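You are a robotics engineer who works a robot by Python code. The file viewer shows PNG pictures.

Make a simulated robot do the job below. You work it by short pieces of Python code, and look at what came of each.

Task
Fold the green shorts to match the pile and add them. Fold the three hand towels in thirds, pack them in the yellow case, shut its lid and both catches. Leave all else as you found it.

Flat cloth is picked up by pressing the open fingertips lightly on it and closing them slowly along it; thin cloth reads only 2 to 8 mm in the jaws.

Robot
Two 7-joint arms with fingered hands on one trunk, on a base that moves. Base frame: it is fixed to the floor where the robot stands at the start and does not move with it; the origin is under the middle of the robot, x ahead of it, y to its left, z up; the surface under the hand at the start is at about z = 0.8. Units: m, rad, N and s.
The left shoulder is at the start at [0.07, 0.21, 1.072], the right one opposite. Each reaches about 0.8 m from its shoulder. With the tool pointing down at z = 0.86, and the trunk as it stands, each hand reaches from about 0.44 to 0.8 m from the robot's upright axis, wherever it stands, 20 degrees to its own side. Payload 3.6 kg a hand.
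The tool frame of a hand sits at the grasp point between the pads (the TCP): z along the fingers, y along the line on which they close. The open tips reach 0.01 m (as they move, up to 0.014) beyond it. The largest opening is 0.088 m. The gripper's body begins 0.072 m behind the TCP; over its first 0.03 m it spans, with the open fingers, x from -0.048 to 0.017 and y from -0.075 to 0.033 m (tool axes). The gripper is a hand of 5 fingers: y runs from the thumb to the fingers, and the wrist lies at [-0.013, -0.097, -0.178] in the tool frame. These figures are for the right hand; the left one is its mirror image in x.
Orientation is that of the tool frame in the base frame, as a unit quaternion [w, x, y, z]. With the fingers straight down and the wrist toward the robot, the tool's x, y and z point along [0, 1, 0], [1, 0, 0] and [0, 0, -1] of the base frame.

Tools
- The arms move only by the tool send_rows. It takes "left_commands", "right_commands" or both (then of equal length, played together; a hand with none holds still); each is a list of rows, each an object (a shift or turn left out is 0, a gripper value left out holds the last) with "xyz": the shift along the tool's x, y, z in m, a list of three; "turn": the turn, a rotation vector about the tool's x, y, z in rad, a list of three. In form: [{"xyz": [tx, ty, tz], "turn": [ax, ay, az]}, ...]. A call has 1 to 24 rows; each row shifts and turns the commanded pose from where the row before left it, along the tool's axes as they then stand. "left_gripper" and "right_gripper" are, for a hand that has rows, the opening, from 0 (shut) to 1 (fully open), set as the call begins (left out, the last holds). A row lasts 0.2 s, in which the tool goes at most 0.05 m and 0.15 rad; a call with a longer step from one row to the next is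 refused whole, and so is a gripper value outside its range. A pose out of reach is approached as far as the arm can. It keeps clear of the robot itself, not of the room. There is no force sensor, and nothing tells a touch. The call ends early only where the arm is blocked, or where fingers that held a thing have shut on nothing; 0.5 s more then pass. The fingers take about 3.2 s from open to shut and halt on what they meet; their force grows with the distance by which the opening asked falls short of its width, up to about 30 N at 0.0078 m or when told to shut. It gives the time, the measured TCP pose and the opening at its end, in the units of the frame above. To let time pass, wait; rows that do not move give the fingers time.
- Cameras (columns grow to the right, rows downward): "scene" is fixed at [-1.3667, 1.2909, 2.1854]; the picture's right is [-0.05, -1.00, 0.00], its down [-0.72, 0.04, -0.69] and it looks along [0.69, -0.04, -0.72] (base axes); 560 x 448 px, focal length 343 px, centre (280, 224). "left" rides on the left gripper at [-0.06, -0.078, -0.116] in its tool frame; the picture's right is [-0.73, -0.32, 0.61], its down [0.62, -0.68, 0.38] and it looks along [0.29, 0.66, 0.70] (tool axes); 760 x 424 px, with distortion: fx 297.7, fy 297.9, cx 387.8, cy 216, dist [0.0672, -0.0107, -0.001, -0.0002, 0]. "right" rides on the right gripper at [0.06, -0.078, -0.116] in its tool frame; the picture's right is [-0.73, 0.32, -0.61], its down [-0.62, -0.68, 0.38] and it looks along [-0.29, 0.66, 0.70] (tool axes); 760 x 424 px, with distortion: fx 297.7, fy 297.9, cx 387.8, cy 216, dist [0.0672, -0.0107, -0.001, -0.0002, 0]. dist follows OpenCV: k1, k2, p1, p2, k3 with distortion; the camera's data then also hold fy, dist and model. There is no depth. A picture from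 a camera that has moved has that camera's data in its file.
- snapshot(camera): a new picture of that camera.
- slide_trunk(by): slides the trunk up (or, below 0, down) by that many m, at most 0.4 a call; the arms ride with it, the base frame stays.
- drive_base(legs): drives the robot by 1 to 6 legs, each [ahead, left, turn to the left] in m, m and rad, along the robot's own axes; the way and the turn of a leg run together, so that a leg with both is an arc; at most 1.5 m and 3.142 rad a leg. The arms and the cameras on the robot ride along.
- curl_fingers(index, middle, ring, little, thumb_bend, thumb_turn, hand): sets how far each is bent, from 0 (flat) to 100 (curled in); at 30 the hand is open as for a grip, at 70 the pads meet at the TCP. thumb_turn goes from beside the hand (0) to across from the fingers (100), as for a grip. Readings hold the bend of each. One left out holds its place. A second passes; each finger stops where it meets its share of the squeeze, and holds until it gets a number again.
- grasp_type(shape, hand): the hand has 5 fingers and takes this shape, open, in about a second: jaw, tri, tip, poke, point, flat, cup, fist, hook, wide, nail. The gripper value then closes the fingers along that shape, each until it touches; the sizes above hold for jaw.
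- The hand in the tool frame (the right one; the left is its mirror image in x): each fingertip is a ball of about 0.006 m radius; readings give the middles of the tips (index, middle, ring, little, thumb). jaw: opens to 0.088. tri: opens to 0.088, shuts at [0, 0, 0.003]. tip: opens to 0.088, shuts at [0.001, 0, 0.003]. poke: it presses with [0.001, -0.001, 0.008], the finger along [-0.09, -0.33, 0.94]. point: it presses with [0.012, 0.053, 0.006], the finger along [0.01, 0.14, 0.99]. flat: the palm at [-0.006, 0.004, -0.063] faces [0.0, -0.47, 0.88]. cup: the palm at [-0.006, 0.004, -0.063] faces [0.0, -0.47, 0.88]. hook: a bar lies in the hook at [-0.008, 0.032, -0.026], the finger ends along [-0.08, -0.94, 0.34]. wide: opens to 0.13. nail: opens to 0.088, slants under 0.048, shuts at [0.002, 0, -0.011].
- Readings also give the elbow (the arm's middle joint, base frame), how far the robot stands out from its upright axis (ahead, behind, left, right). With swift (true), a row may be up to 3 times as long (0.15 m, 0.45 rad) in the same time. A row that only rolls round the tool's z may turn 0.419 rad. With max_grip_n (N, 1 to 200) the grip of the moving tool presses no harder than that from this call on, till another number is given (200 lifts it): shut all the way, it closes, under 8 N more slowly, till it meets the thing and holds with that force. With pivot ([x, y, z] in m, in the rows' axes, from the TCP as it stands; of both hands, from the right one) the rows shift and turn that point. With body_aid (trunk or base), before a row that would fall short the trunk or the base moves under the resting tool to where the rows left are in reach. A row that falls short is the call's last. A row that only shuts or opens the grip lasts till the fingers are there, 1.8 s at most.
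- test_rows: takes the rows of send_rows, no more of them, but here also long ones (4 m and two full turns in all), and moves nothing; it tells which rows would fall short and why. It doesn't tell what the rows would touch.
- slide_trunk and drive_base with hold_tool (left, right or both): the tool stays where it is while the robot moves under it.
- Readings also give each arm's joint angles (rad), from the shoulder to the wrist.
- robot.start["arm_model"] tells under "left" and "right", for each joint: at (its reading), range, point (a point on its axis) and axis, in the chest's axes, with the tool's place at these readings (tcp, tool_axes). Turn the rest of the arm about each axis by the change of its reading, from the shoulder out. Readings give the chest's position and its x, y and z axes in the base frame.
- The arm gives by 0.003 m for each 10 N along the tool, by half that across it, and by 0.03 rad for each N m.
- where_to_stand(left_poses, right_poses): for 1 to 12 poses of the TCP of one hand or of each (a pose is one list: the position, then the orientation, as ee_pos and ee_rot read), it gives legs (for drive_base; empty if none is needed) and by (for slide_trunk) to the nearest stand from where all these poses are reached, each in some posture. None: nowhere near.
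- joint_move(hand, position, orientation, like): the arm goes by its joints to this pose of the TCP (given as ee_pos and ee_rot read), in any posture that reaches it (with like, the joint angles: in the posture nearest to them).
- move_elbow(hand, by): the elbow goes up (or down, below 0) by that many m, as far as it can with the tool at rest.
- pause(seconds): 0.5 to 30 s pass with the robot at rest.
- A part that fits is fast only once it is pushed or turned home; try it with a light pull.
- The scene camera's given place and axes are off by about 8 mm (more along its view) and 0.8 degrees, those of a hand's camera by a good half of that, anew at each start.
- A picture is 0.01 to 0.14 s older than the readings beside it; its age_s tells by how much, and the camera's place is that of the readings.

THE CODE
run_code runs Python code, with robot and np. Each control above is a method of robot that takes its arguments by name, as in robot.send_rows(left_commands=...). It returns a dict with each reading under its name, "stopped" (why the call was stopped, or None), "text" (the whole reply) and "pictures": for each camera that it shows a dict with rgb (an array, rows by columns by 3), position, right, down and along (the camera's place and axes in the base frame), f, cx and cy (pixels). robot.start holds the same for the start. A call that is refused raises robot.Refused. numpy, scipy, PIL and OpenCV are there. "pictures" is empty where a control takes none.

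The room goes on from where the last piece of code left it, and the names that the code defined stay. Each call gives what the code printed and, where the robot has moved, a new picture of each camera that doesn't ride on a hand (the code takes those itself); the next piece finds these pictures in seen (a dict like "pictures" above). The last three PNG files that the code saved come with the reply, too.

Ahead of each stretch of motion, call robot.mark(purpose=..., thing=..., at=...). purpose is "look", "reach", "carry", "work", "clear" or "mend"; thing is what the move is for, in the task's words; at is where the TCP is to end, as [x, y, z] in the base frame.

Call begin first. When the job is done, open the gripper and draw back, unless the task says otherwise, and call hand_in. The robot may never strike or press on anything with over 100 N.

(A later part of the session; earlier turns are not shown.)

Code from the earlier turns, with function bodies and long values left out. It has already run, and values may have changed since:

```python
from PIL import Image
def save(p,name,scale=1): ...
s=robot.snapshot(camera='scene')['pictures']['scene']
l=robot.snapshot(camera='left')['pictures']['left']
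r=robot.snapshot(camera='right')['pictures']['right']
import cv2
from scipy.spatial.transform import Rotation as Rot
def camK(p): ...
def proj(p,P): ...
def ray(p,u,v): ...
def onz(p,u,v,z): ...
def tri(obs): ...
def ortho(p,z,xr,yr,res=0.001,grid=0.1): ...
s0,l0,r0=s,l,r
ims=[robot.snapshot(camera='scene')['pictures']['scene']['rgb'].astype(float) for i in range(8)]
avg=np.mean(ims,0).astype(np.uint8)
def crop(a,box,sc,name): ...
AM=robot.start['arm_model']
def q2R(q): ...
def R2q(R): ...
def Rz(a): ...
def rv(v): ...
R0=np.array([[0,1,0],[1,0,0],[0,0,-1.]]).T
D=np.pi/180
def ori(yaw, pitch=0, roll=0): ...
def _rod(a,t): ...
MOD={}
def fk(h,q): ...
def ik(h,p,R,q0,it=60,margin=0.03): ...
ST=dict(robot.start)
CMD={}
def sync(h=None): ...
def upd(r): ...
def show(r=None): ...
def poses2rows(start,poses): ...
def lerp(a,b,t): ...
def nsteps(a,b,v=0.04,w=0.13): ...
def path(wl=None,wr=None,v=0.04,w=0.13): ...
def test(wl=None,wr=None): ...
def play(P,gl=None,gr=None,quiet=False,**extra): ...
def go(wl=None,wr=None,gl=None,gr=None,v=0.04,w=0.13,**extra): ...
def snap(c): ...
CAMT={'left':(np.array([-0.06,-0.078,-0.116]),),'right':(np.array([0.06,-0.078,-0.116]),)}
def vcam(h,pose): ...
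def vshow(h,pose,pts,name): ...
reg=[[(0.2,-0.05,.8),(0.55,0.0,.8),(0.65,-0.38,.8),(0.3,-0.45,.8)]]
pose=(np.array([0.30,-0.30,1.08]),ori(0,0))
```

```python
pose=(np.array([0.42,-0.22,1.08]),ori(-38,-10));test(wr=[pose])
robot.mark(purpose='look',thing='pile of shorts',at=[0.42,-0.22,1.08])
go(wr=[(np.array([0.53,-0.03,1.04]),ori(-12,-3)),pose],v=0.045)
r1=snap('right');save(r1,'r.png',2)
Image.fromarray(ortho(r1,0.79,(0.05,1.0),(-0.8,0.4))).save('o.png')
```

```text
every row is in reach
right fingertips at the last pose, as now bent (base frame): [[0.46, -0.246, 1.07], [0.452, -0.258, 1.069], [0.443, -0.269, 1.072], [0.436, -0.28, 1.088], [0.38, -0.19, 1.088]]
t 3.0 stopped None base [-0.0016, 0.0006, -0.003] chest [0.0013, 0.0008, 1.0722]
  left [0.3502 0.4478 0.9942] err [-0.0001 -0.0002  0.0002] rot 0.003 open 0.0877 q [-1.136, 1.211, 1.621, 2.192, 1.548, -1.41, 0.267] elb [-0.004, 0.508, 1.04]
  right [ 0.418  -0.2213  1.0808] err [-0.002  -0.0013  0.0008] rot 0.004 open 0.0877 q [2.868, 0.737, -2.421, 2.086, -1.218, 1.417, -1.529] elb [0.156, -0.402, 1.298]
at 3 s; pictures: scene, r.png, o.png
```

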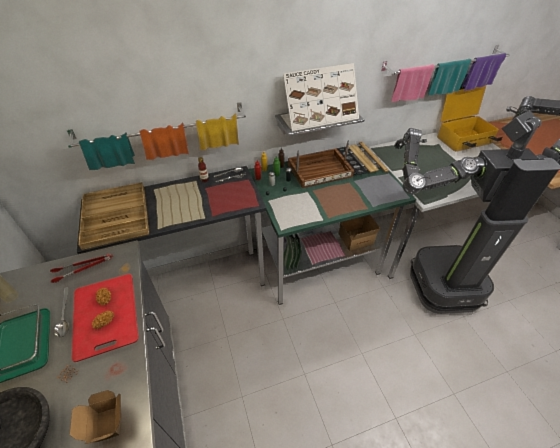

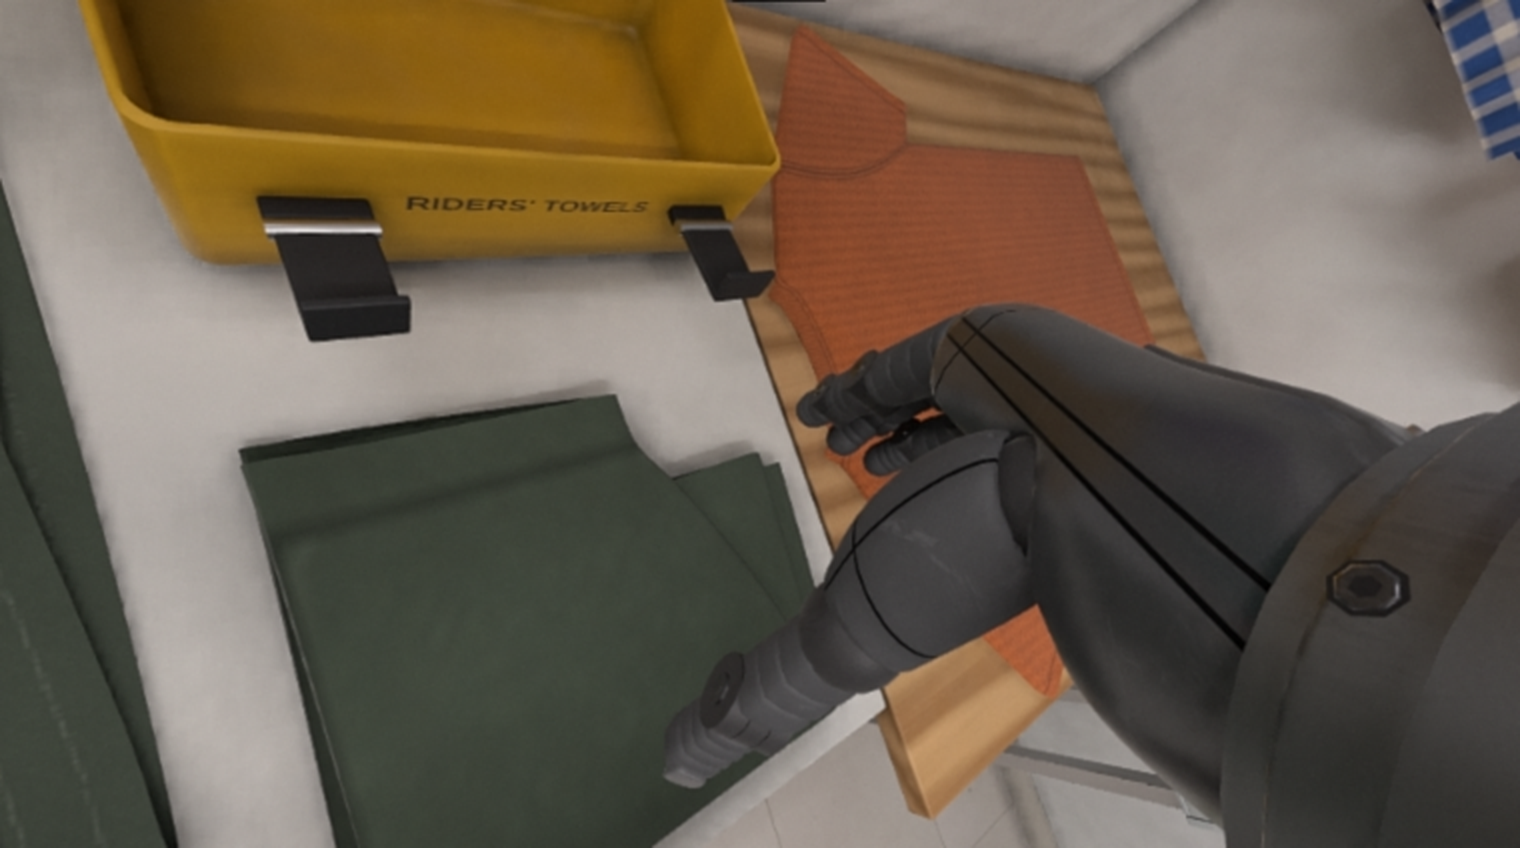

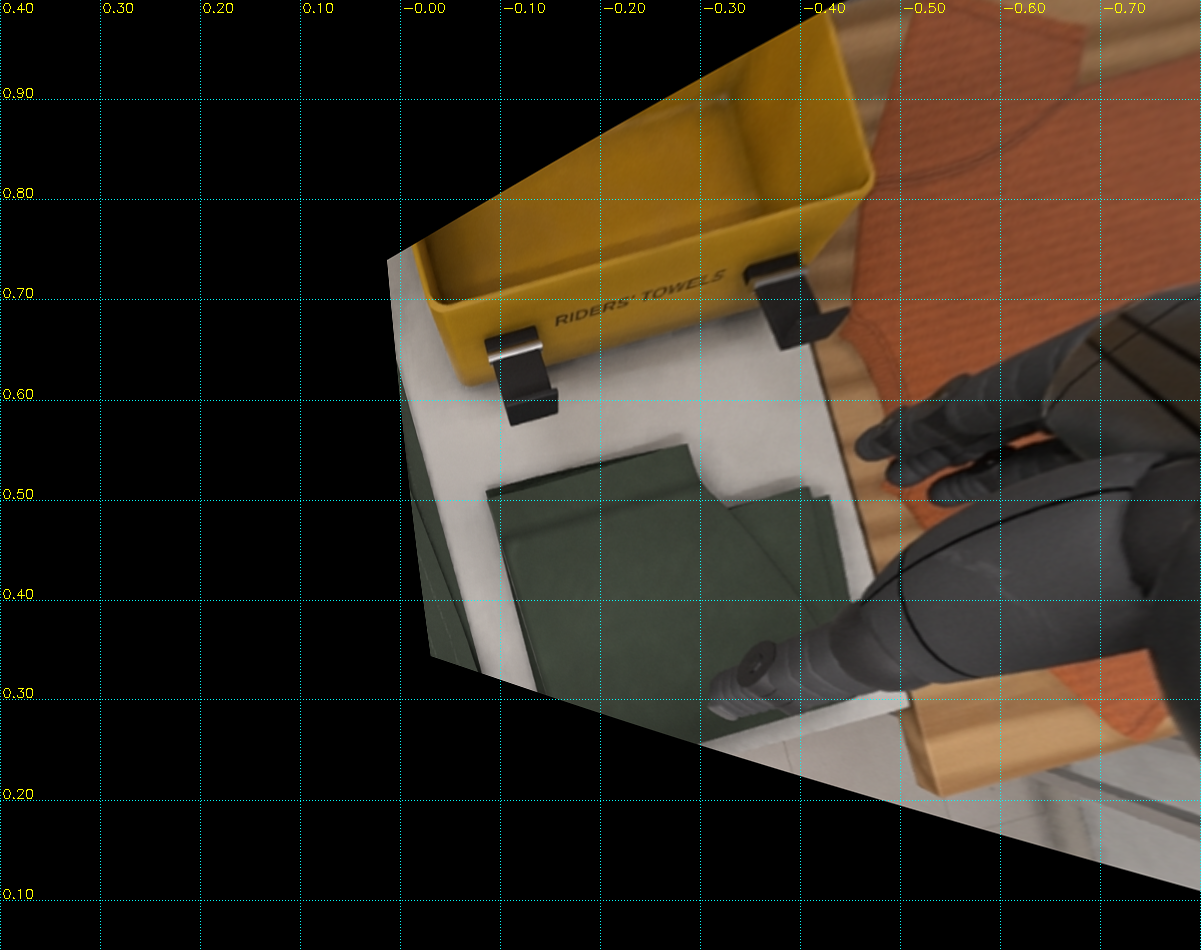

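```python
TH=15.5*D
RT=Rz(TH)
def T2B(v,u,z): return RT@np.array([v,u,z],float)
def B2T(p): return RT.T@np.array(p,float)
def oT(yaw=0,pitch=0,roll=0): return ori(yaw+15.5,pitch,roll)
def PT(v,u,z,yaw=0,pitch=0,roll=0): return (T2B(v,u,z),oT(yaw,pitch,roll))
def orthoT(p,z,vr,ur,res=0.001,grid=0.05,gain=1.0,gam=1.0):
    d=dict(p)
    for k in('position','right','down','along'): d[k]=RT.T@np.array(p[k])
    if gain!=1 or gam!=1: d['rgb']=np.clip(255*gain*(p['rgb']/255.)**gam,0,255).astype(np.uint8)
    return ortho(d,z,vr,ur,res,grid)
def oz(p,u,v,z,sc=2): return np.round(B2T(onz(p,u/sc,v/sc,z)),4)
def triT(obs,sc=2):
    X,e=tri([(p,u/sc,v/sc) for p,u,v in obs]);return np.round(B2T(X),4),e
def enh(p,gain=2.2): return np.clip(p['rgb']*gain,0,255).astype(np.uint8)
crop(enh(r1),(90,170,450,424),4,'a.png')
print('latch pin L',triT([(r0,862,752),(r1,266,229)]))
print('latch2 pin',triT([(r0,1136,828),(r1,679,228)]))
print('rim corner',triT([(r0,895,680),(r1,138,118)]))
for z in(0.78,0.79,0.80):
    print(z,'notch',oz(l0,884,172,z),oz(r0,130,18,z),'casefront r1',oz(r1,300,262,z),oz(r1,680,254,z),'r0',oz(r0,960,762,z),oz(r0,1090,798,z),'tableedge',oz(r0,1097,812,z),oz(r1,750,310,z))
rng=np.random.default_rng(0)
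def ikall(h,p,R,n=12):
    m=MOD[h];sol=[]
    for i in range(n):
        q,e=ik(h,p,R,rng.uniform(m['rg'][:,0],m['rg'][:,1]),it=80)
        if e<1e-3: sol.append(q)
    return sol
for ch in(1.07,1.17,1.27,1.37):
  for pit in(0,45):
    out=[]
    for x in np.arange(0.15,0.9,0.05):
        so=ikall('left',np.array([x,0.22,0.81-ch]),ori(0,pit),8)
        out.append('%.2f:%s%s'%(x,'U' if any(q[2]<0 for q in so) else '','D' if any(q[2]>0 for q in so) else ''))
    print(ch,pit,' '.join(out))
```

```text
latch pin L (array([ 0.5518, -0.2547,  0.8661]), [0.0013, 0.0013])
latch2 pin (array([ 0.5506, -0.4777,  0.8682]), [0.0014, 0.0014])
rim corner (array([ 0.5715, -0.2269,  0.912 ]), [0.0014, 0.0014])
0.78 notch [0.7921 0.1263 0.78  ] [0.7959 0.134  0.78  ] casefront r1 [ 0.5777 -0.2677  0.78  ] [ 0.5742 -0.5294  0.78  ] r0 [ 0.5771 -0.4335  0.78  ] [ 0.5783 -0.5933  0.78  ] tableedge [ 0.5698 -0.6001  0.78  ] [ 0.5155 -0.5829  0.78  ]
0.79 notch [0.7792 0.1317 0.79  ] [0.7868 0.1283 0.79  ] casefront r1 [ 0.5725 -0.2671  0.79  ] [ 0.5691 -0.5227  0.79  ] r0 [ 0.5751 -0.4207  0.79  ] [ 0.5763 -0.5753  0.79  ] tableedge [ 0.5681 -0.5819  0.79  ] [ 0.5118 -0.5749  0.79  ]
0.8 notch [0.7663 0.137  0.8   ] [0.7777 0.1226 0.8   ] casefront r1 [ 0.5674 -0.2665  0.8   ] [ 0.5641 -0.516   0.8   ] r0 [ 0.5731 -0.4079  0.8   ] [ 0.5742 -0.5573  0.8   ] tableedge [ 0.5663 -0.5637  0.8   ] [ 0.5081 -0.567   0.8   ]
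1.07 0 0.15: 0.20: 0.25: 0.30: 0.35: 0.40:UD 0.45:U 0.50:UD 0.55:UD 0.60:UD 0.65:U 0.70:UD 0.75:UD 0.80: 0.85:
1.07 45 0.15: 0.20: 0.25: 0.30: 0.35: 0.40: 0.45:U 0.50:UD 0.55:UD 0.60:UD 0.65:U 0.70:UD 0.75:UD 0.80:UD 0.85:
1.17 0 0.15: 0.20: 0.25: 0.30: 0.35:U 0.40:U 0.45:U 0.50:U 0.55:UD 0.60:U 0.65:UD 0.70:UD 0.75: 0.80: 0.85:
1.17 45 0.15:UD 0.20:U 0.25:UD 0.30:UD 0.35:UD 0.40:UD 0.45:UD 0.50:U 0.55:UD 0.60:UD 0.65:UD 0.70:D 0.75:U 0.80: 0.85:
1.27 0 0.15:UD 0.20:UD 0.25:UD 0.30:U 0.35:UD 0.40:UD 0.45:U 0.50:U 0.55:UD 0.60:UD 0.65:UD 0.70: 0.75: 0.80: 0.85:
1.27 45 0.15:D 0.20:U 0.25:UD 0.30:UD 0.35:UD 0.40:UD 0.45:UD 0.50:UD 0.55:D 0.60:D 0.65:UD 0.70:UD 0.75: 0.80: 0.85:
1.37 0 0.15:UD 0.20:UD 0.25:UD 0.30:UD 0.35:UD 0.40:D 0.45:UD 0.50:UD 0.55:D 0.60:UD 0.65: 0.70: 0.75: 0.80: 0.85:
1.37 45 0.15:UD 0.20:UD 0.25:UD 0.30:UD 0.35:UD 0.40:UD 0.45:UD 0.50:UD 0.55:UD 0.60: 0.65: 0.70: 0.75: 0.80: 0.85:
at 3 s; pictures: a.png
```

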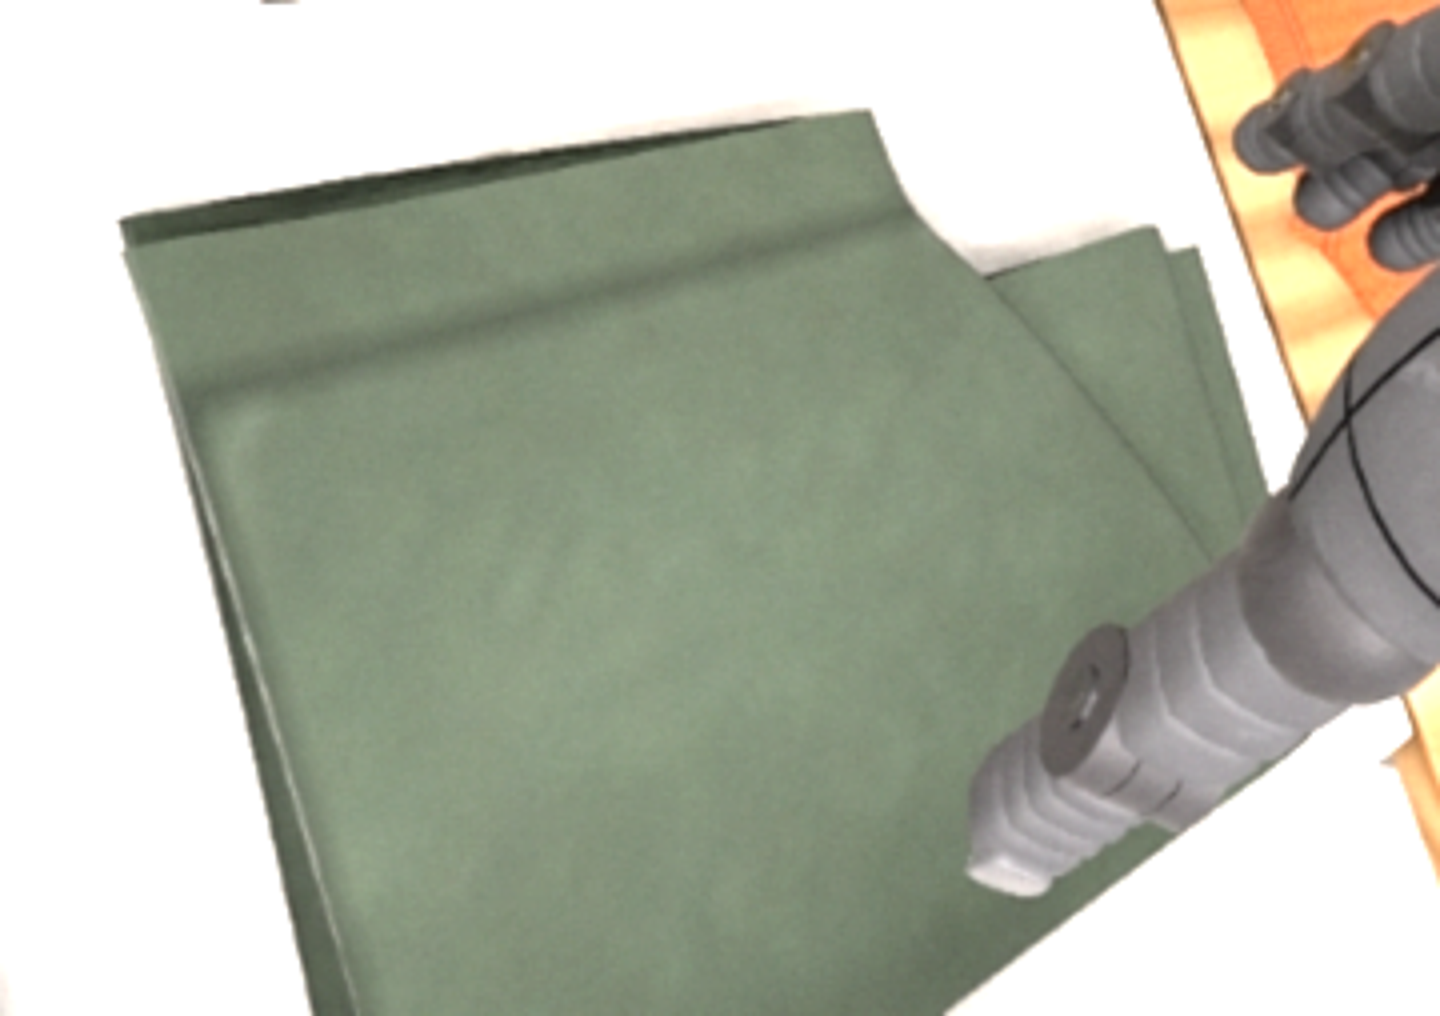

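```python
s=snap('scene')
s['rgb']=np.mean([snap('scene')['rgb'].astype(float) for i in range(6)],0).astype(np.uint8)
s1=s
Image.fromarray(orthoT(s,0.0,(-0.8,1.0),(-0.8,1.8),0.002,0.1,gain=1.3,gam=0.7)).save('a.png')
Image.fromarray(orthoT(s,0.2,(-0.6,0.6),(-0.6,0.9),0.0015,0.1,gain=1.5,gam=0.7)).save('b.png')
crop(np.clip(255*1.3*(s['rgb']/255.)**0.7,0,255).astype(np.uint8),(360,160,560,330),6,'c.png')
for n,(u,v) in dict(whiteleg=(1172,833),greenlegR=(1134,822),greenlegL=(842,910),blackleg=(787,855)).items(): print(n,oz(s,u,v,0,3))
print(ST['stands out'])
```

```text
whiteleg [0.194  0.3271 0.    ]
greenlegR [0.2548 0.4019 0.    ]
greenlegL [0.2498 1.1962 0.    ]
blackleg [0.4413 1.2774 0.    ]
[0.47, 0.27, 0.57, 0.48]
at 3 s; pictures: a.png, b.png, c.png
```

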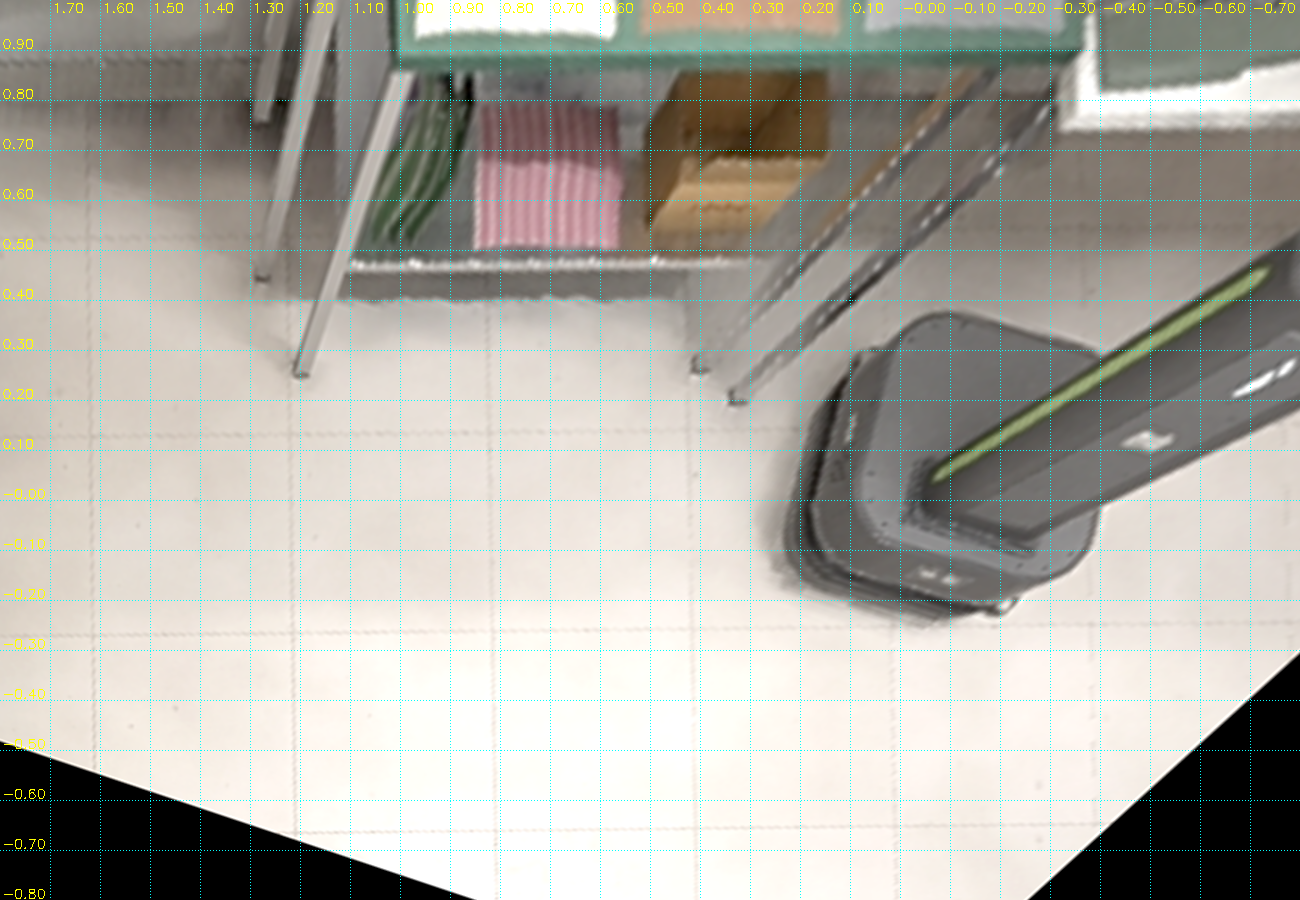

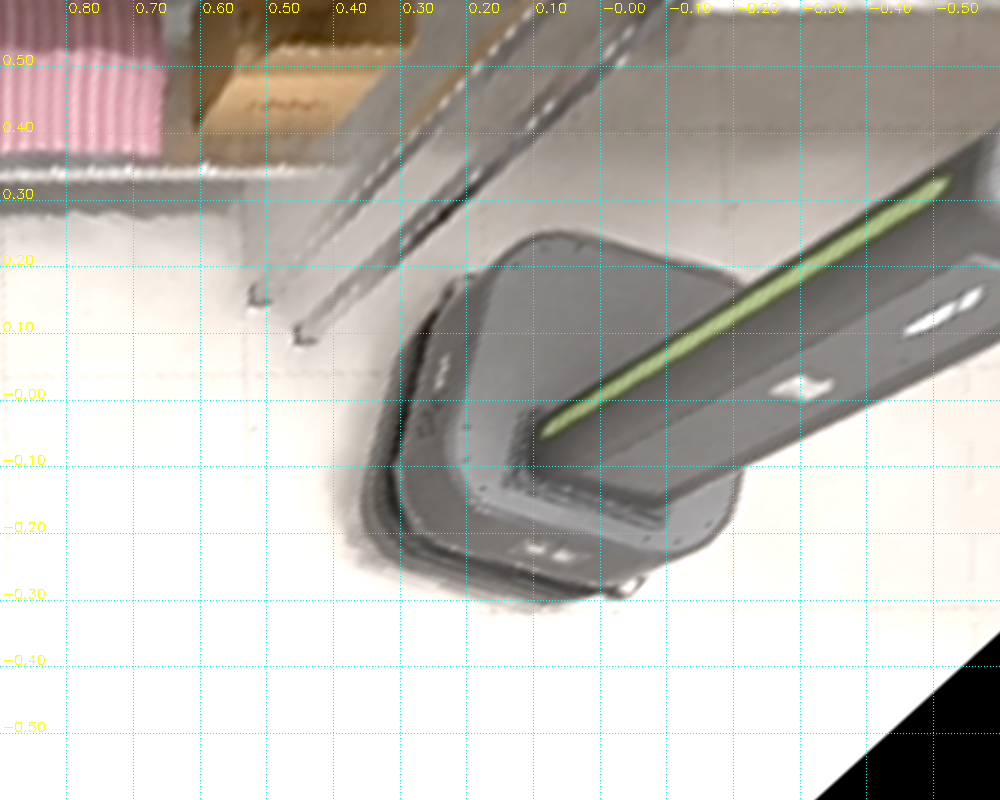

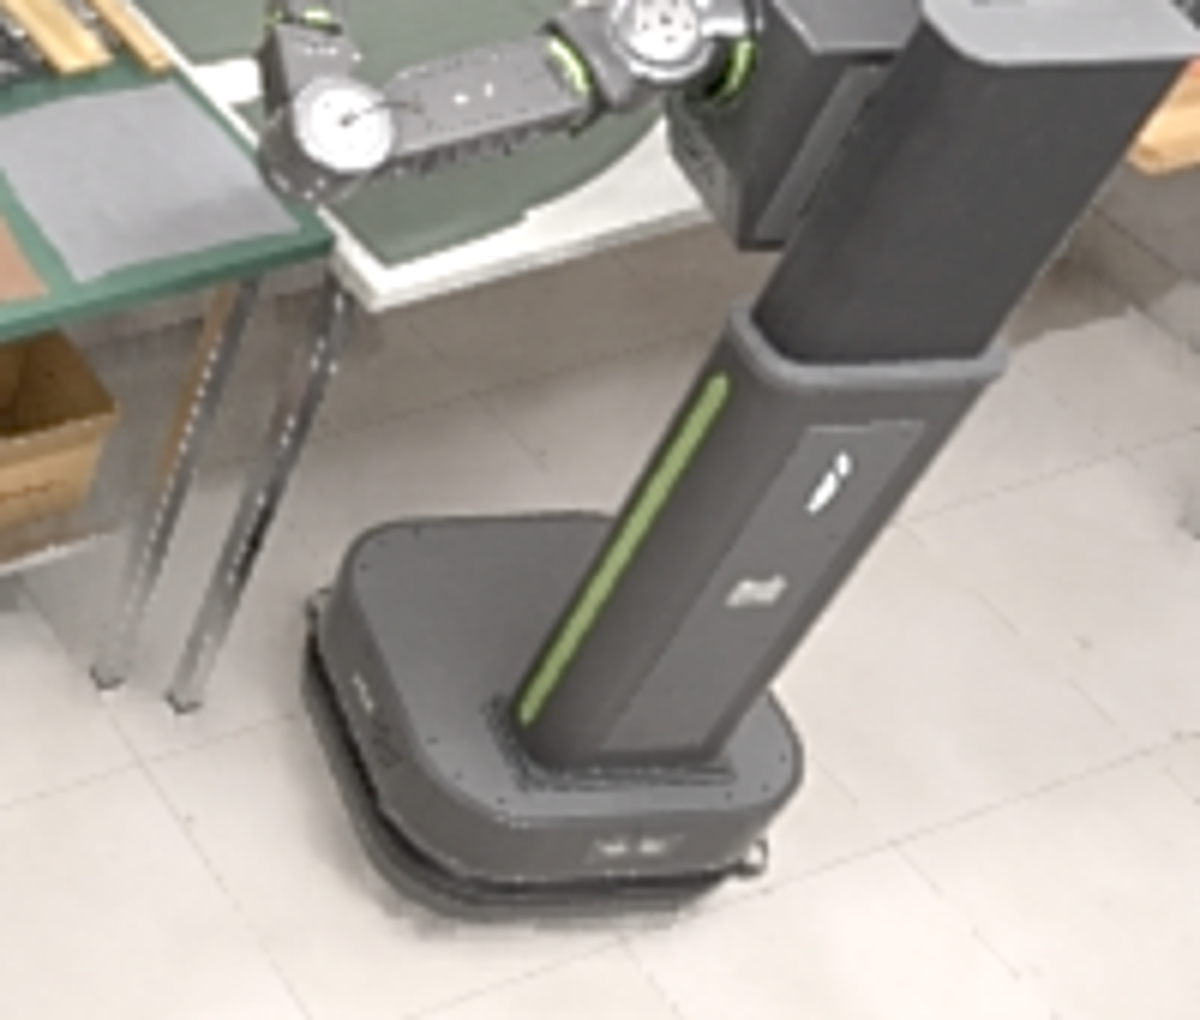

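```python
def baseT():
    x,y,a=ST['robot x, y, heading'];p=B2T([x,y,0]);return np.array([p[0],p[1],(a-TH)/D])
def leg_to(v,u,hd,frm=None):
    x,y,a=frm if frm is not None else ST['robot x, y, heading']
    tg=T2B(v,u,0);d=Rz(a).T@(tg-np.array([x,y,0]));th=TH+hd*D-a
    if abs(th)<1e-4: return [float(d[0]),float(d[1]),float(th)]
    V=np.array([[np.sin(th),-(1-np.cos(th))],[1-np.cos(th),np.sin(th)]])/th
    w=np.linalg.solve(V,d[:2]);return [float(w[0]),float(w[1]),float(th)]
def drive(*tgs,**kw):
    legs=[];frm=None
    for v,u,hd in tgs:
        legs.append(leg_to(v,u,hd,frm));p=T2B(v,u,0);frm=(p[0],p[1],TH+hd*D)
    r=upd(robot.drive_base(legs=legs,**kw));sync();print('legs',np.round(legs,3),'now',np.round(baseT(),4),r['stopped']);return r
def trunk(z,**kw):
    r=upd(robot.slide_trunk(by=float(z-ST['chest position'][2]),**kw));sync();print('chest',r['chest position'],r['stopped']);return r
def curT():
    for h in('left','right'): print(h,np.round(B2T(ST[h+'_ee_pos']),4),'open',ST[h+'_opening'])
def onv(p,u,v,vv,sc=2):
    c,d=ray(p,u/sc,v/sc);c=B2T(c);d=B2T(d);return np.round(c+d*(vv-c[0])/d[0],3)
print('rail towels',onv(s1,1175,305,0.76,3),onv(s1,1198,212,0.76,3),onv(s1,1515,162,0.76,3),'lid',onv(s1,1342,283,0.80,3),onv(s1,1457,260,0.80,3))
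robot.mark(purpose='reach',thing='green shorts',at=[float(x) for x in T2B(0.775,0.29,0.80)])
trunk(1.17)
r=drive((0.10,0.02,0));print(r['text'])
curT()
l2=snap('left');r2=snap('right');save(l2,'l.png',2);save(r2,'r.png',2)
```

```text
rail towels [0.76  0.284 1.143] [0.76  0.285 1.337] [ 0.76  -0.491  1.342] lid [ 0.8   -0.183  1.102] [ 0.8   -0.498  1.109]
chest [0.0016, 0.001, 1.1689] None
legs [[0.098 0.033 0.274]] now [0.1036 0.0183 0.1417] None
time: 7.0
left_ee_pos: [0.3091, 0.5708, 1.0922]
left_ee_rot: [0.0, 0.605, 0.797, -0.001]
left_opening: 0.0877
left_shape: jaw
left_bend: [30.0, 30.0, 30.0, 30.0, 30.0, 97.0]
left_fingertips: [[-0.005, 0.0491, 0.0018], [0.0088, 0.0497, 0.0035], [0.0237, 0.0502, 0.0003], [0.0359, 0.0488, -0.0164], [0.0004, -0.0499, 0.0007]]
left_joint angles: [-1.134, 1.213, 1.625, 2.192, 1.548, -1.414, 0.267]
left_elbow: [-0.047, 0.534, 1.136]
right_ee_pos: [0.5552, -0.0549, 1.179]
right_ee_rot: [-0.073, 0.828, 0.554, -0.049]
right_opening: 0.0877
right_shape: jaw
right_bend: [30.0, 30.0, 30.0, 30.0, 30.0, 97.0]
right_fingertips: [[0.0055, 0.0488, 0.0017], [-0.0085, 0.0499, 0.0031], [-0.0233, 0.05, 0.0001], [-0.0366, 0.0476, -0.0164], [0.0008, -0.0501, 0.0005]]
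right_joint angles: [2.871, 0.733, -2.424, 2.08, -1.21, 1.414, -1.536]
right_elbow: [0.351, -0.299, 1.395]
trunk travel left (down, up): [-0.705, 0.235]
robot x, y, heading: [0.0949, 0.0453, 0.273]
stands out: [0.47, 0.27, 0.57, 0.48]
chest position: [0.0937, 0.0466, 1.1689]
chest axes: [[0.9631, 0.2691, -0.0006], [-0.2691, 0.9631, -0.0005], [0.0005, 0.0007, 1.0]]
left [0.4504 0.4674 1.0922] open 0.0877
right [ 0.5203 -0.2013  1.179 ] open 0.0877
at 7 s; pictures: scene, l.png, r.png
```

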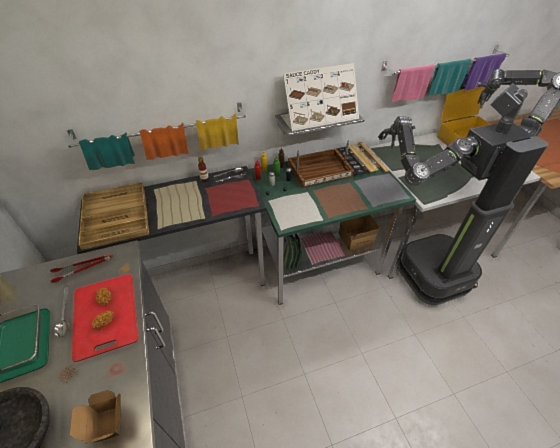

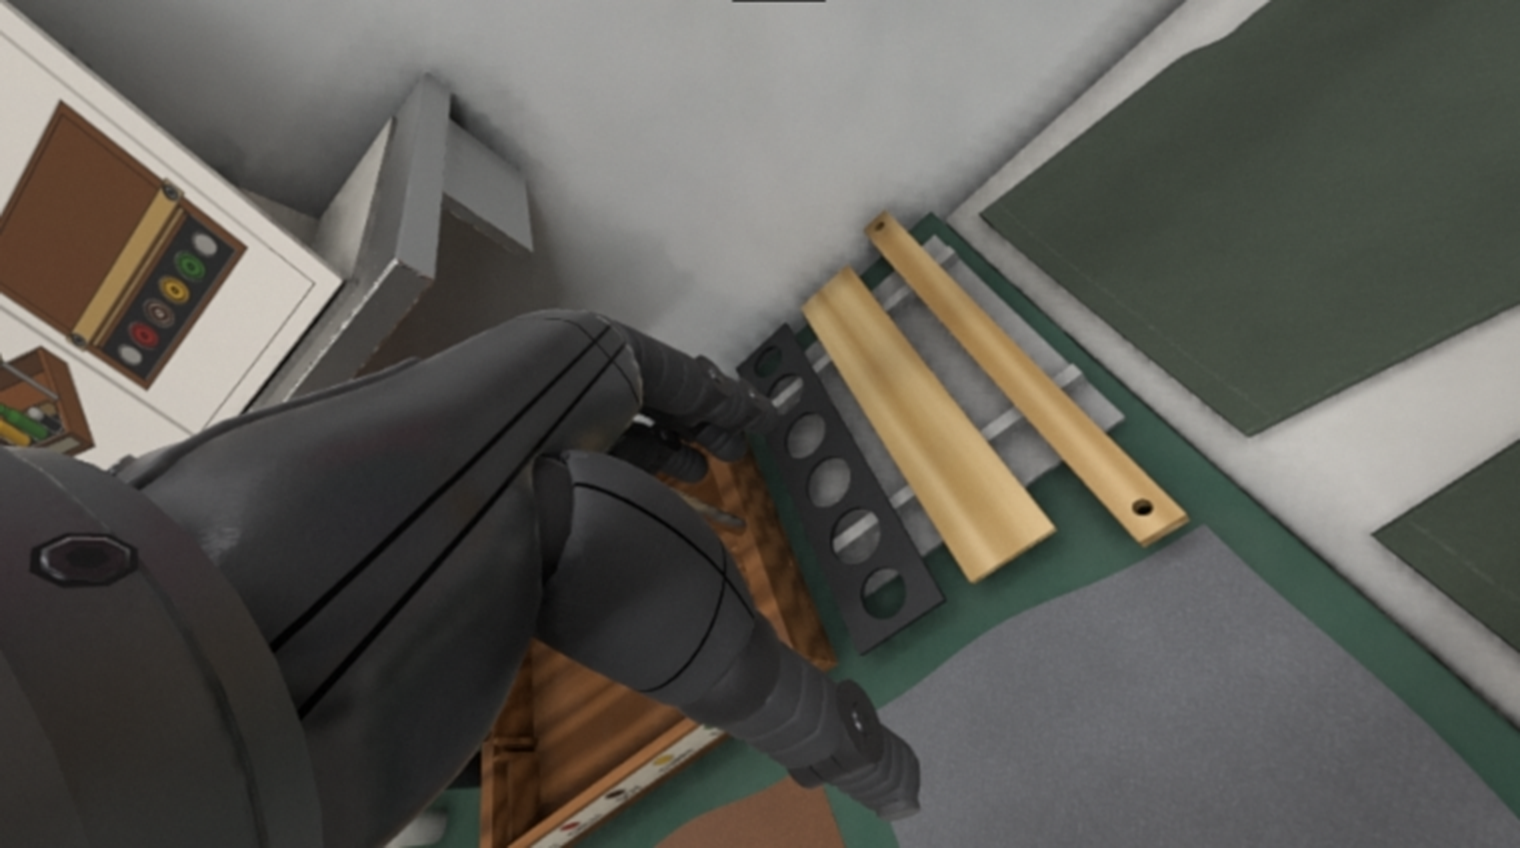

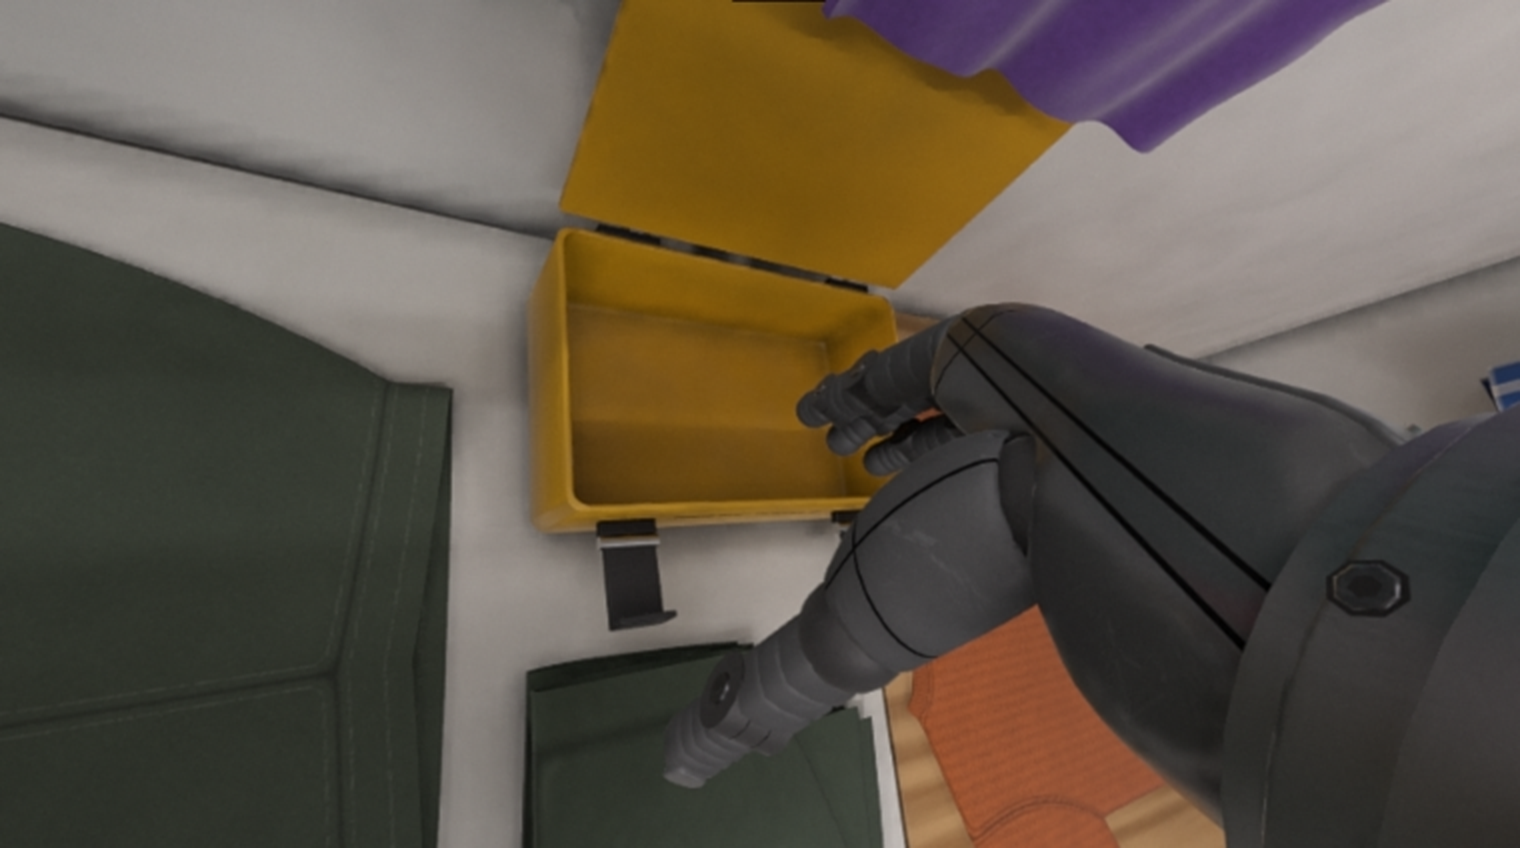

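```python
def zoomgrid(items,name,half=14,sc=12,gain=1.6):
    tiles=[]
    for p,u,v in items:
        u/=2;v/=2
        u0=int(round(u))-half;v0=int(round(v))-half
        im=Image.fromarray(enh(p,gain)).crop((u0,v0,u0+2*half,v0+2*half)).resize((2*half*sc,2*half*sc),Image.BICUBIC)
        a=np.array(im);cx=int((u-u0)*sc);cy=int((v-v0)*sc)
        cv2.drawMarker(a,(cx,cy),(255,0,0),cv2.MARKER_CROSS,18,1);tiles.append(a)
    while len(tiles)%4:tiles.append(np.zeros_like(tiles[0]))
    Image.fromarray(np.vstack([np.hstack(tiles[i:i+4]) for i in range(0,len(tiles),4)])).save(name)
def subpix(p,u,v,win=5):
    g=cv2.cvtColor(p['rgb'],cv2.COLOR_RGB2GRAY).astype(np.float32)
    c=cv2.cornerSubPix(g,np.array([[[u/2-0.5,v/2-0.5]]],np.float32),(win,win),(-1,-1),(3,40,0.001))[0,0]
    return p,(c[0]+0.5)*2,(c[1]+0.5)*2
F=dict(hemO=[(l0,733,338),(l2,980,215)],hemI=[(l0,969,541),(l2,1250,437)],hemN=[(l0,1080,636),(l2,1371,535)],gray=[(l0,934,654),(l2,1206,526)],waist=[(r0,687,464),(r2,453,388)],pile=[(r1,241,449),(r2,527,672)])
al=[]
for k,o in F.items():
    o=[subpix(*x) for x in o];F[k]=o;al+=o;print(k,triT(o),[oz(*x,0.79)[:2] for x in o])
zoomgrid(al,'a.png',gain=1.2)
Image.fromarray(orthoT(r2,0.793,(0.3,0.9),(-0.65,0.2),0.0007,gain=1.5,gam=0.8)).save('b.png')
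Image.fromarray(orthoT(l2,0.793,(0.3,0.9),(0.0,0.85),0.0007,gain=1.5,gam=0.8)).save('c.png')
```

```text
hemO (array([0.7897, 0.3156, 0.8061]), [0.0003, 0.0003]) [array([0.8117, 0.3165]), array([0.8067, 0.3117])]
hemI (array([0.5098, 0.3191, 0.8072]), [0.0002, 0.0002]) [array([0.5182, 0.3199]), array([0.5155, 0.3153])]
hemN (array([0.4433, 0.3198, 0.8093]), [0.0006, 0.0006]) [array([0.4489, 0.3207]), array([0.4461, 0.3156])]
gray (array([0.4791, 0.3688, 0.8252]), [0.0005, 0.0005]) [array([0.4937, 0.3768]), array([0.4884, 0.3653])]
waist (array([ 0.6816, -0.1664,  0.8113]), [0.0022, 0.0022]) [array([ 0.6965, -0.1748]), array([ 0.687 , -0.1697])]
pile (array([ 0.4657, -0.2195,  0.799 ]), [0.001, 0.001]) [array([ 0.4674, -0.2182]), array([ 0.4654, -0.2221])]
at 7 s; pictures: a.png, b.png, c.png
```

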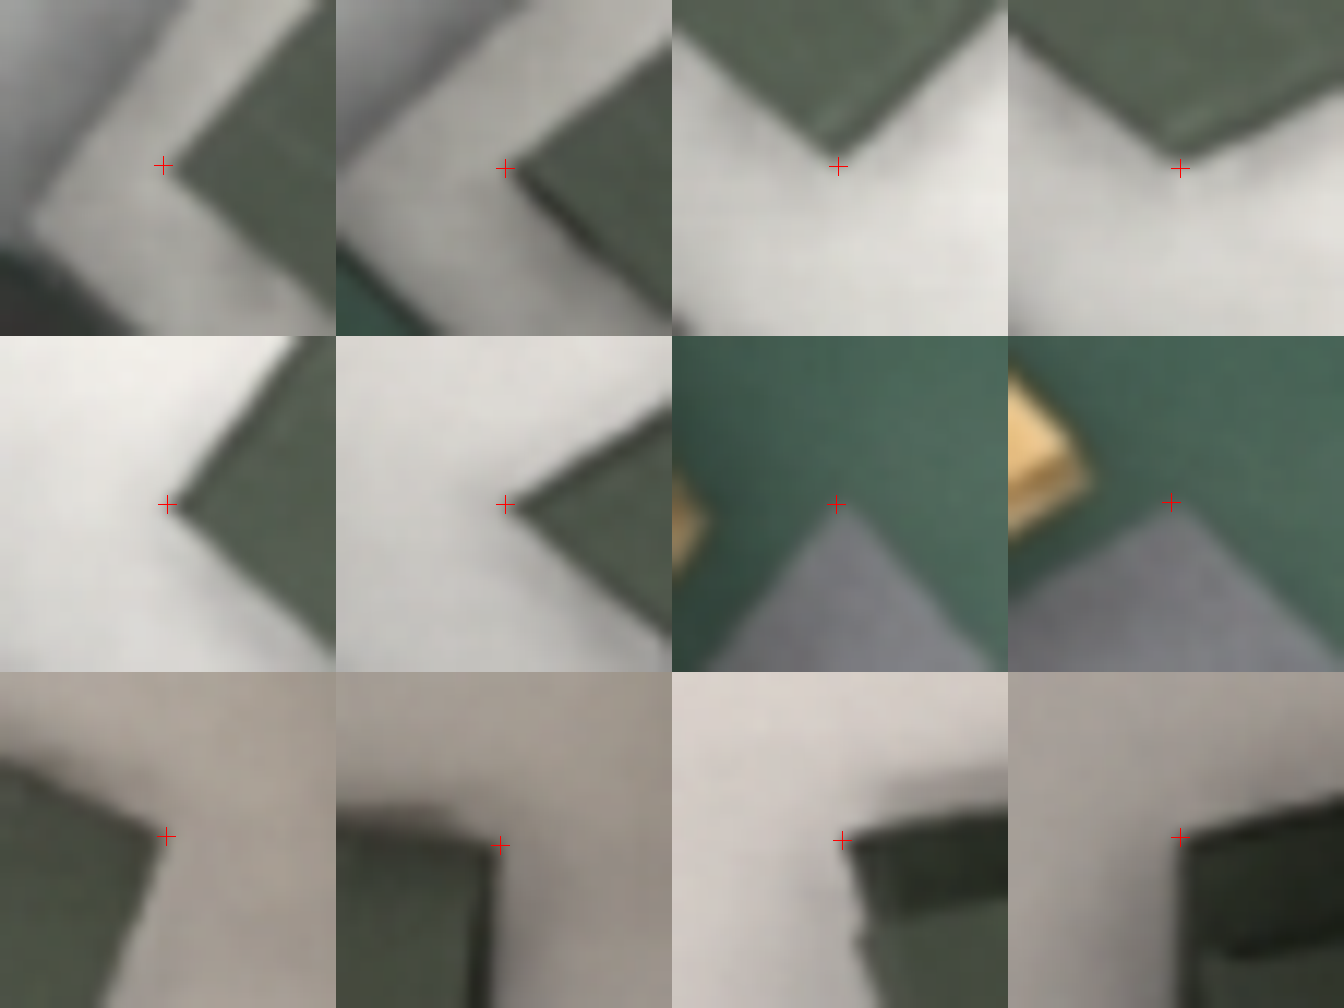

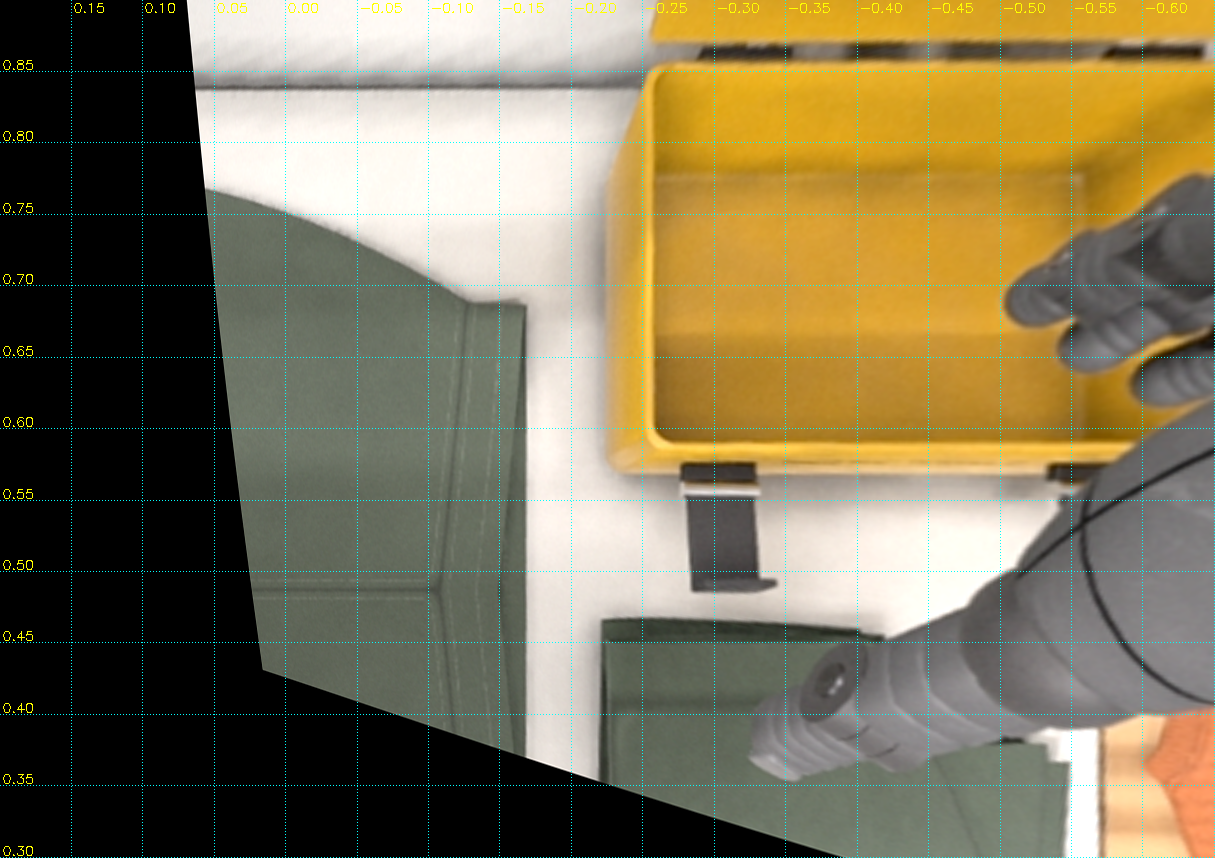

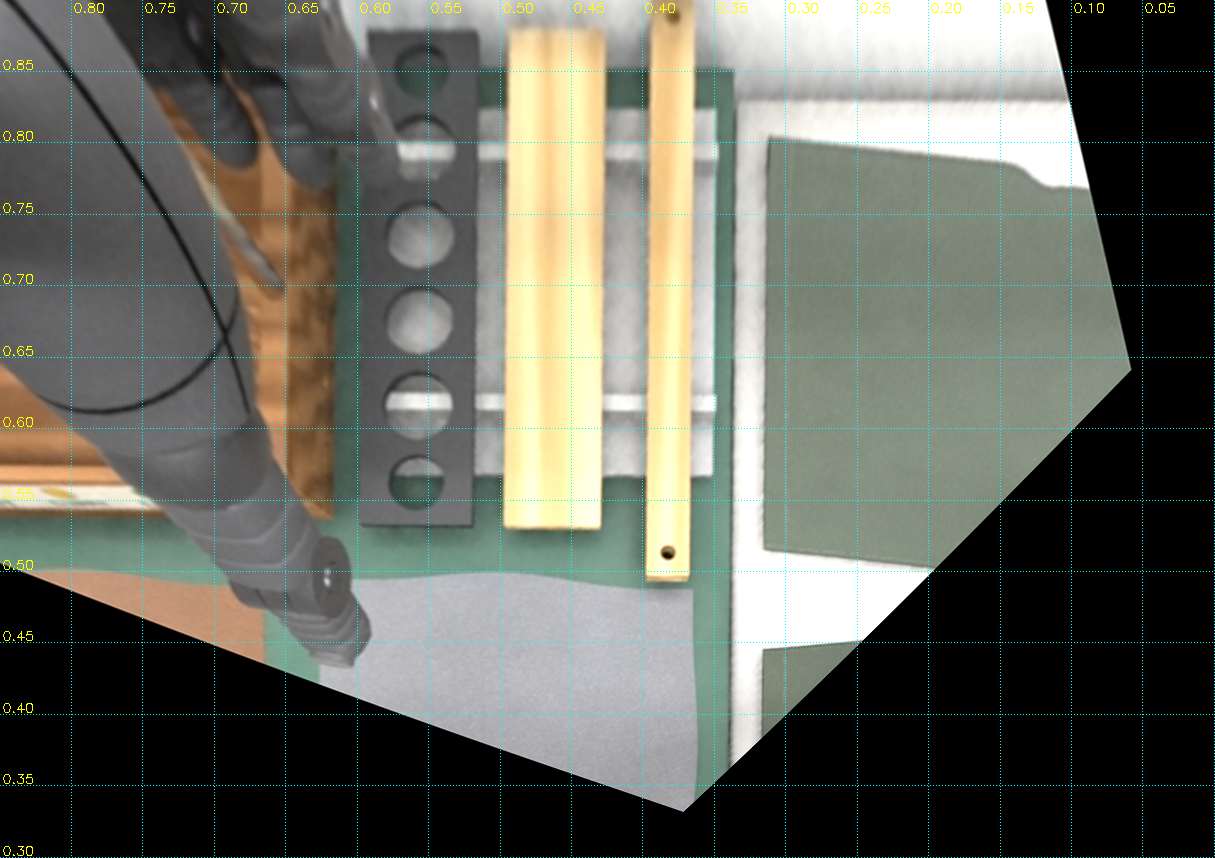

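```python
wl=[PT(0.66,0.30,0.96),PT(0.745,0.283,0.87)]
wr=[PT(0.60,-0.13,1.0,-8,0),PT(0.645,-0.135,0.87)]
t=test(wl+[PT(0.755,0.283,0.812)],wr+[PT(0.647,-0.135,0.812)])
if 'short' not in t['text']:
    robot.mark(purpose='reach',thing='green shorts',at=[float(x) for x in T2B(0.755,0.283,0.815)])
    go(wl,wr,gl=0.52,gr=0.52,v=0.045)
    print(ST['left_fingertips'],ST['right_fingertips'],ST['left_bend'])
    l3=snap('left');r3=snap('right');save(l3,'l.png',2);save(r3,'r.png',2)
```

```text
left hand would fall short: row 2, 3 (row 2: joint 1, 2 at its end (1 is at the shoulder); short by 0.024 m and 0.0 rad; another posture of the arm reaches the last pose; with body_aid the robot looks for a place from which the rows are in reach)
left fingertips at the last pose, as now bent (base frame): [[0.7, 0.482, 0.81], [0.697, 0.496, 0.809], [0.694, 0.509, 0.812], [0.688, 0.521, 0.828], [0.603, 0.46, 0.811]]
right fingertips at the last pose, as now bent (base frame): [[0.706, 0.062, 0.81], [0.711, 0.048, 0.809], [0.715, 0.035, 0.812], [0.716, 0.022, 0.828], [0.612, 0.03, 0.811]]
at 7 s; pictures: scene
```

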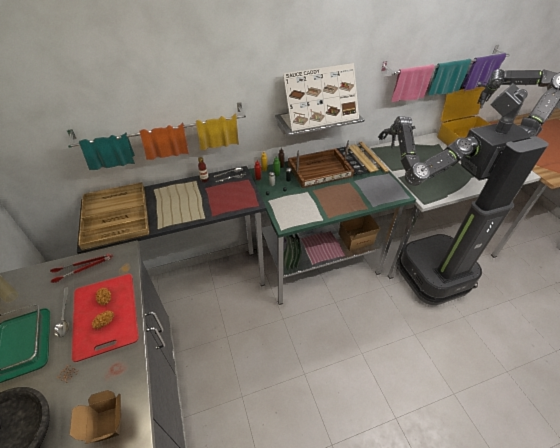

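```python
def tst(wl=None,wr=None):
    kw={}
    if wl:kw['left_commands']=poses2rows(CMD['left'],wl)
    if wr:kw['right_commands']=poses2rows(CMD['right'],wr)
    t=robot.test_rows(**kw)['text']
    return '\n'.join(x for x in t.split('\n') if 'fingertips' not in x)
for w in([PT(0.52,0.30,0.90)],[PT(0.48,0.28,0.95),PT(0.6,0.28,0.87)],[PT(0.58,0.30,0.90)],[PT(0.5,0.2,0.9)]):
    print(tst(w+[PT(0.745,0.283,0.87),PT(0.755,0.283,0.812)]))
def tochest(pose,base=None,ch=None):
    if base is None:
        c=np.array(ST['chest position']);A=np.array(ST['chest axes']).T
    else:
        c=T2B(base[0],base[1],ch);A=Rz(TH+base[2]*D)
    return A.T@(pose[0]-c),A.T@pose[1]
def sols(h,pose,base=None,ch=None,n=20):
    p,R=tochest(pose,base,ch);so=ikall(h,p,R,n)
    so.sort(key=lambda q:q[0])
    for q in so: print(np.round(q,2),'elbow',np.round(fk(h,q)[2][3],2))
    return so
_=sols('left',PT(0.755,0.283,0.812),n=30)
```

```text
left hand would fall short: row 2, 3 (row 2: joint 1, 2 at its end (1 is at the shoulder); short by 0.029 m and 0.0 rad; another posture of the arm reaches the last pose; with body_aid the robot looks for a place from which the rows are in reach)
left hand would fall short: row 1, 3, 4 (row 1: joint 4 at its end (1 is at the shoulder); short by 0.084 m and 0.0 rad; another posture of the arm reaches the last pose; with body_aid the robot looks for a place from which the rows are in reach)
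left hand would fall short: row 2, 3 (row 2: joint 1, 2 at its end (1 is at the shoulder); short by 0.028 m and 0.0 rad; another posture of the arm reaches the last pose; with body_aid the robot looks for a place from which the rows are in reach)
left hand would fall short: row 1, 2, 3 (row 1: joint 4 at its end (1 is at the shoulder); short by 0.176 m and 0.0 rad; another posture of the arm reaches the last pose; with body_aid the robot looks for a place from which the rows are in reach)
[ 0.63  0.03  0.17  1.22  0.04 -1.21 -0.19] elbow [ 0.27  0.22 -0.23]
[ 0.78 -0.28  0.73  1.22 -0.33 -1.16 -0.58] elbow [ 0.3   0.14 -0.2 ]
[ 0.82 -0.31  0.81  1.22 -0.38 -1.14 -0.63] elbow [ 0.3   0.13 -0.19]
[ 0.87 -0.36  0.92  1.22  2.7   1.11  2.44] elbow [ 0.31  0.12 -0.18]
[ 0.87 -0.36  0.92  1.22 -0.44 -1.11 -0.7 ] elbow [ 0.31  0.12 -0.18]
[ 0.98  0.68 -1.13  1.22  0.78 -0.89  0.61] elbow [ 0.29  0.38 -0.13]
[ 1.44  0.68 -1.98  1.22  1.06 -0.58  0.95] elbow [ 0.32  0.38 -0.04]
[ 1.45  0.68 -2.    1.22  1.07 -0.57  0.96] elbow [ 0.32  0.38 -0.04]
[ 1.48  0.67 -2.05  1.22  1.08 -0.56  0.98] elbow [ 0.32  0.38 -0.04]
[ 1.5   0.66 -2.09  1.22  1.1  -0.54  0.99] elbow [ 0.32  0.38 -0.03]
[ 1.58  0.61 -2.26  1.22  1.15 -0.46  1.07] elbow [ 0.33  0.37 -0.01]
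[ 1.6  -0.33  2.3   1.22 -1.05 -0.59 -1.4 ] elbow [ 0.37  0.13 -0.01]
[ 1.62  0.59 -2.34  1.22  1.17 -0.42  1.11] elbow [ 0.34  0.36 -0.01]
[ 1.64 -0.29  2.4   1.22  2.05  0.54  1.68] elbow [0.37 0.14 0.  ]
[ 1.67  0.54 -2.45  1.22  1.2  -0.36  1.17] elbow [0.34 0.35 0.  ]
[ 1.7  -0.22  2.54  1.22  2.    0.46  1.6 ] elbow [0.37 0.16 0.02]
[ 1.7   0.51 -2.54  1.22 -1.93  0.32 -1.92] elbow [0.34 0.34 0.01]
at 7 s; pictures: scene
```

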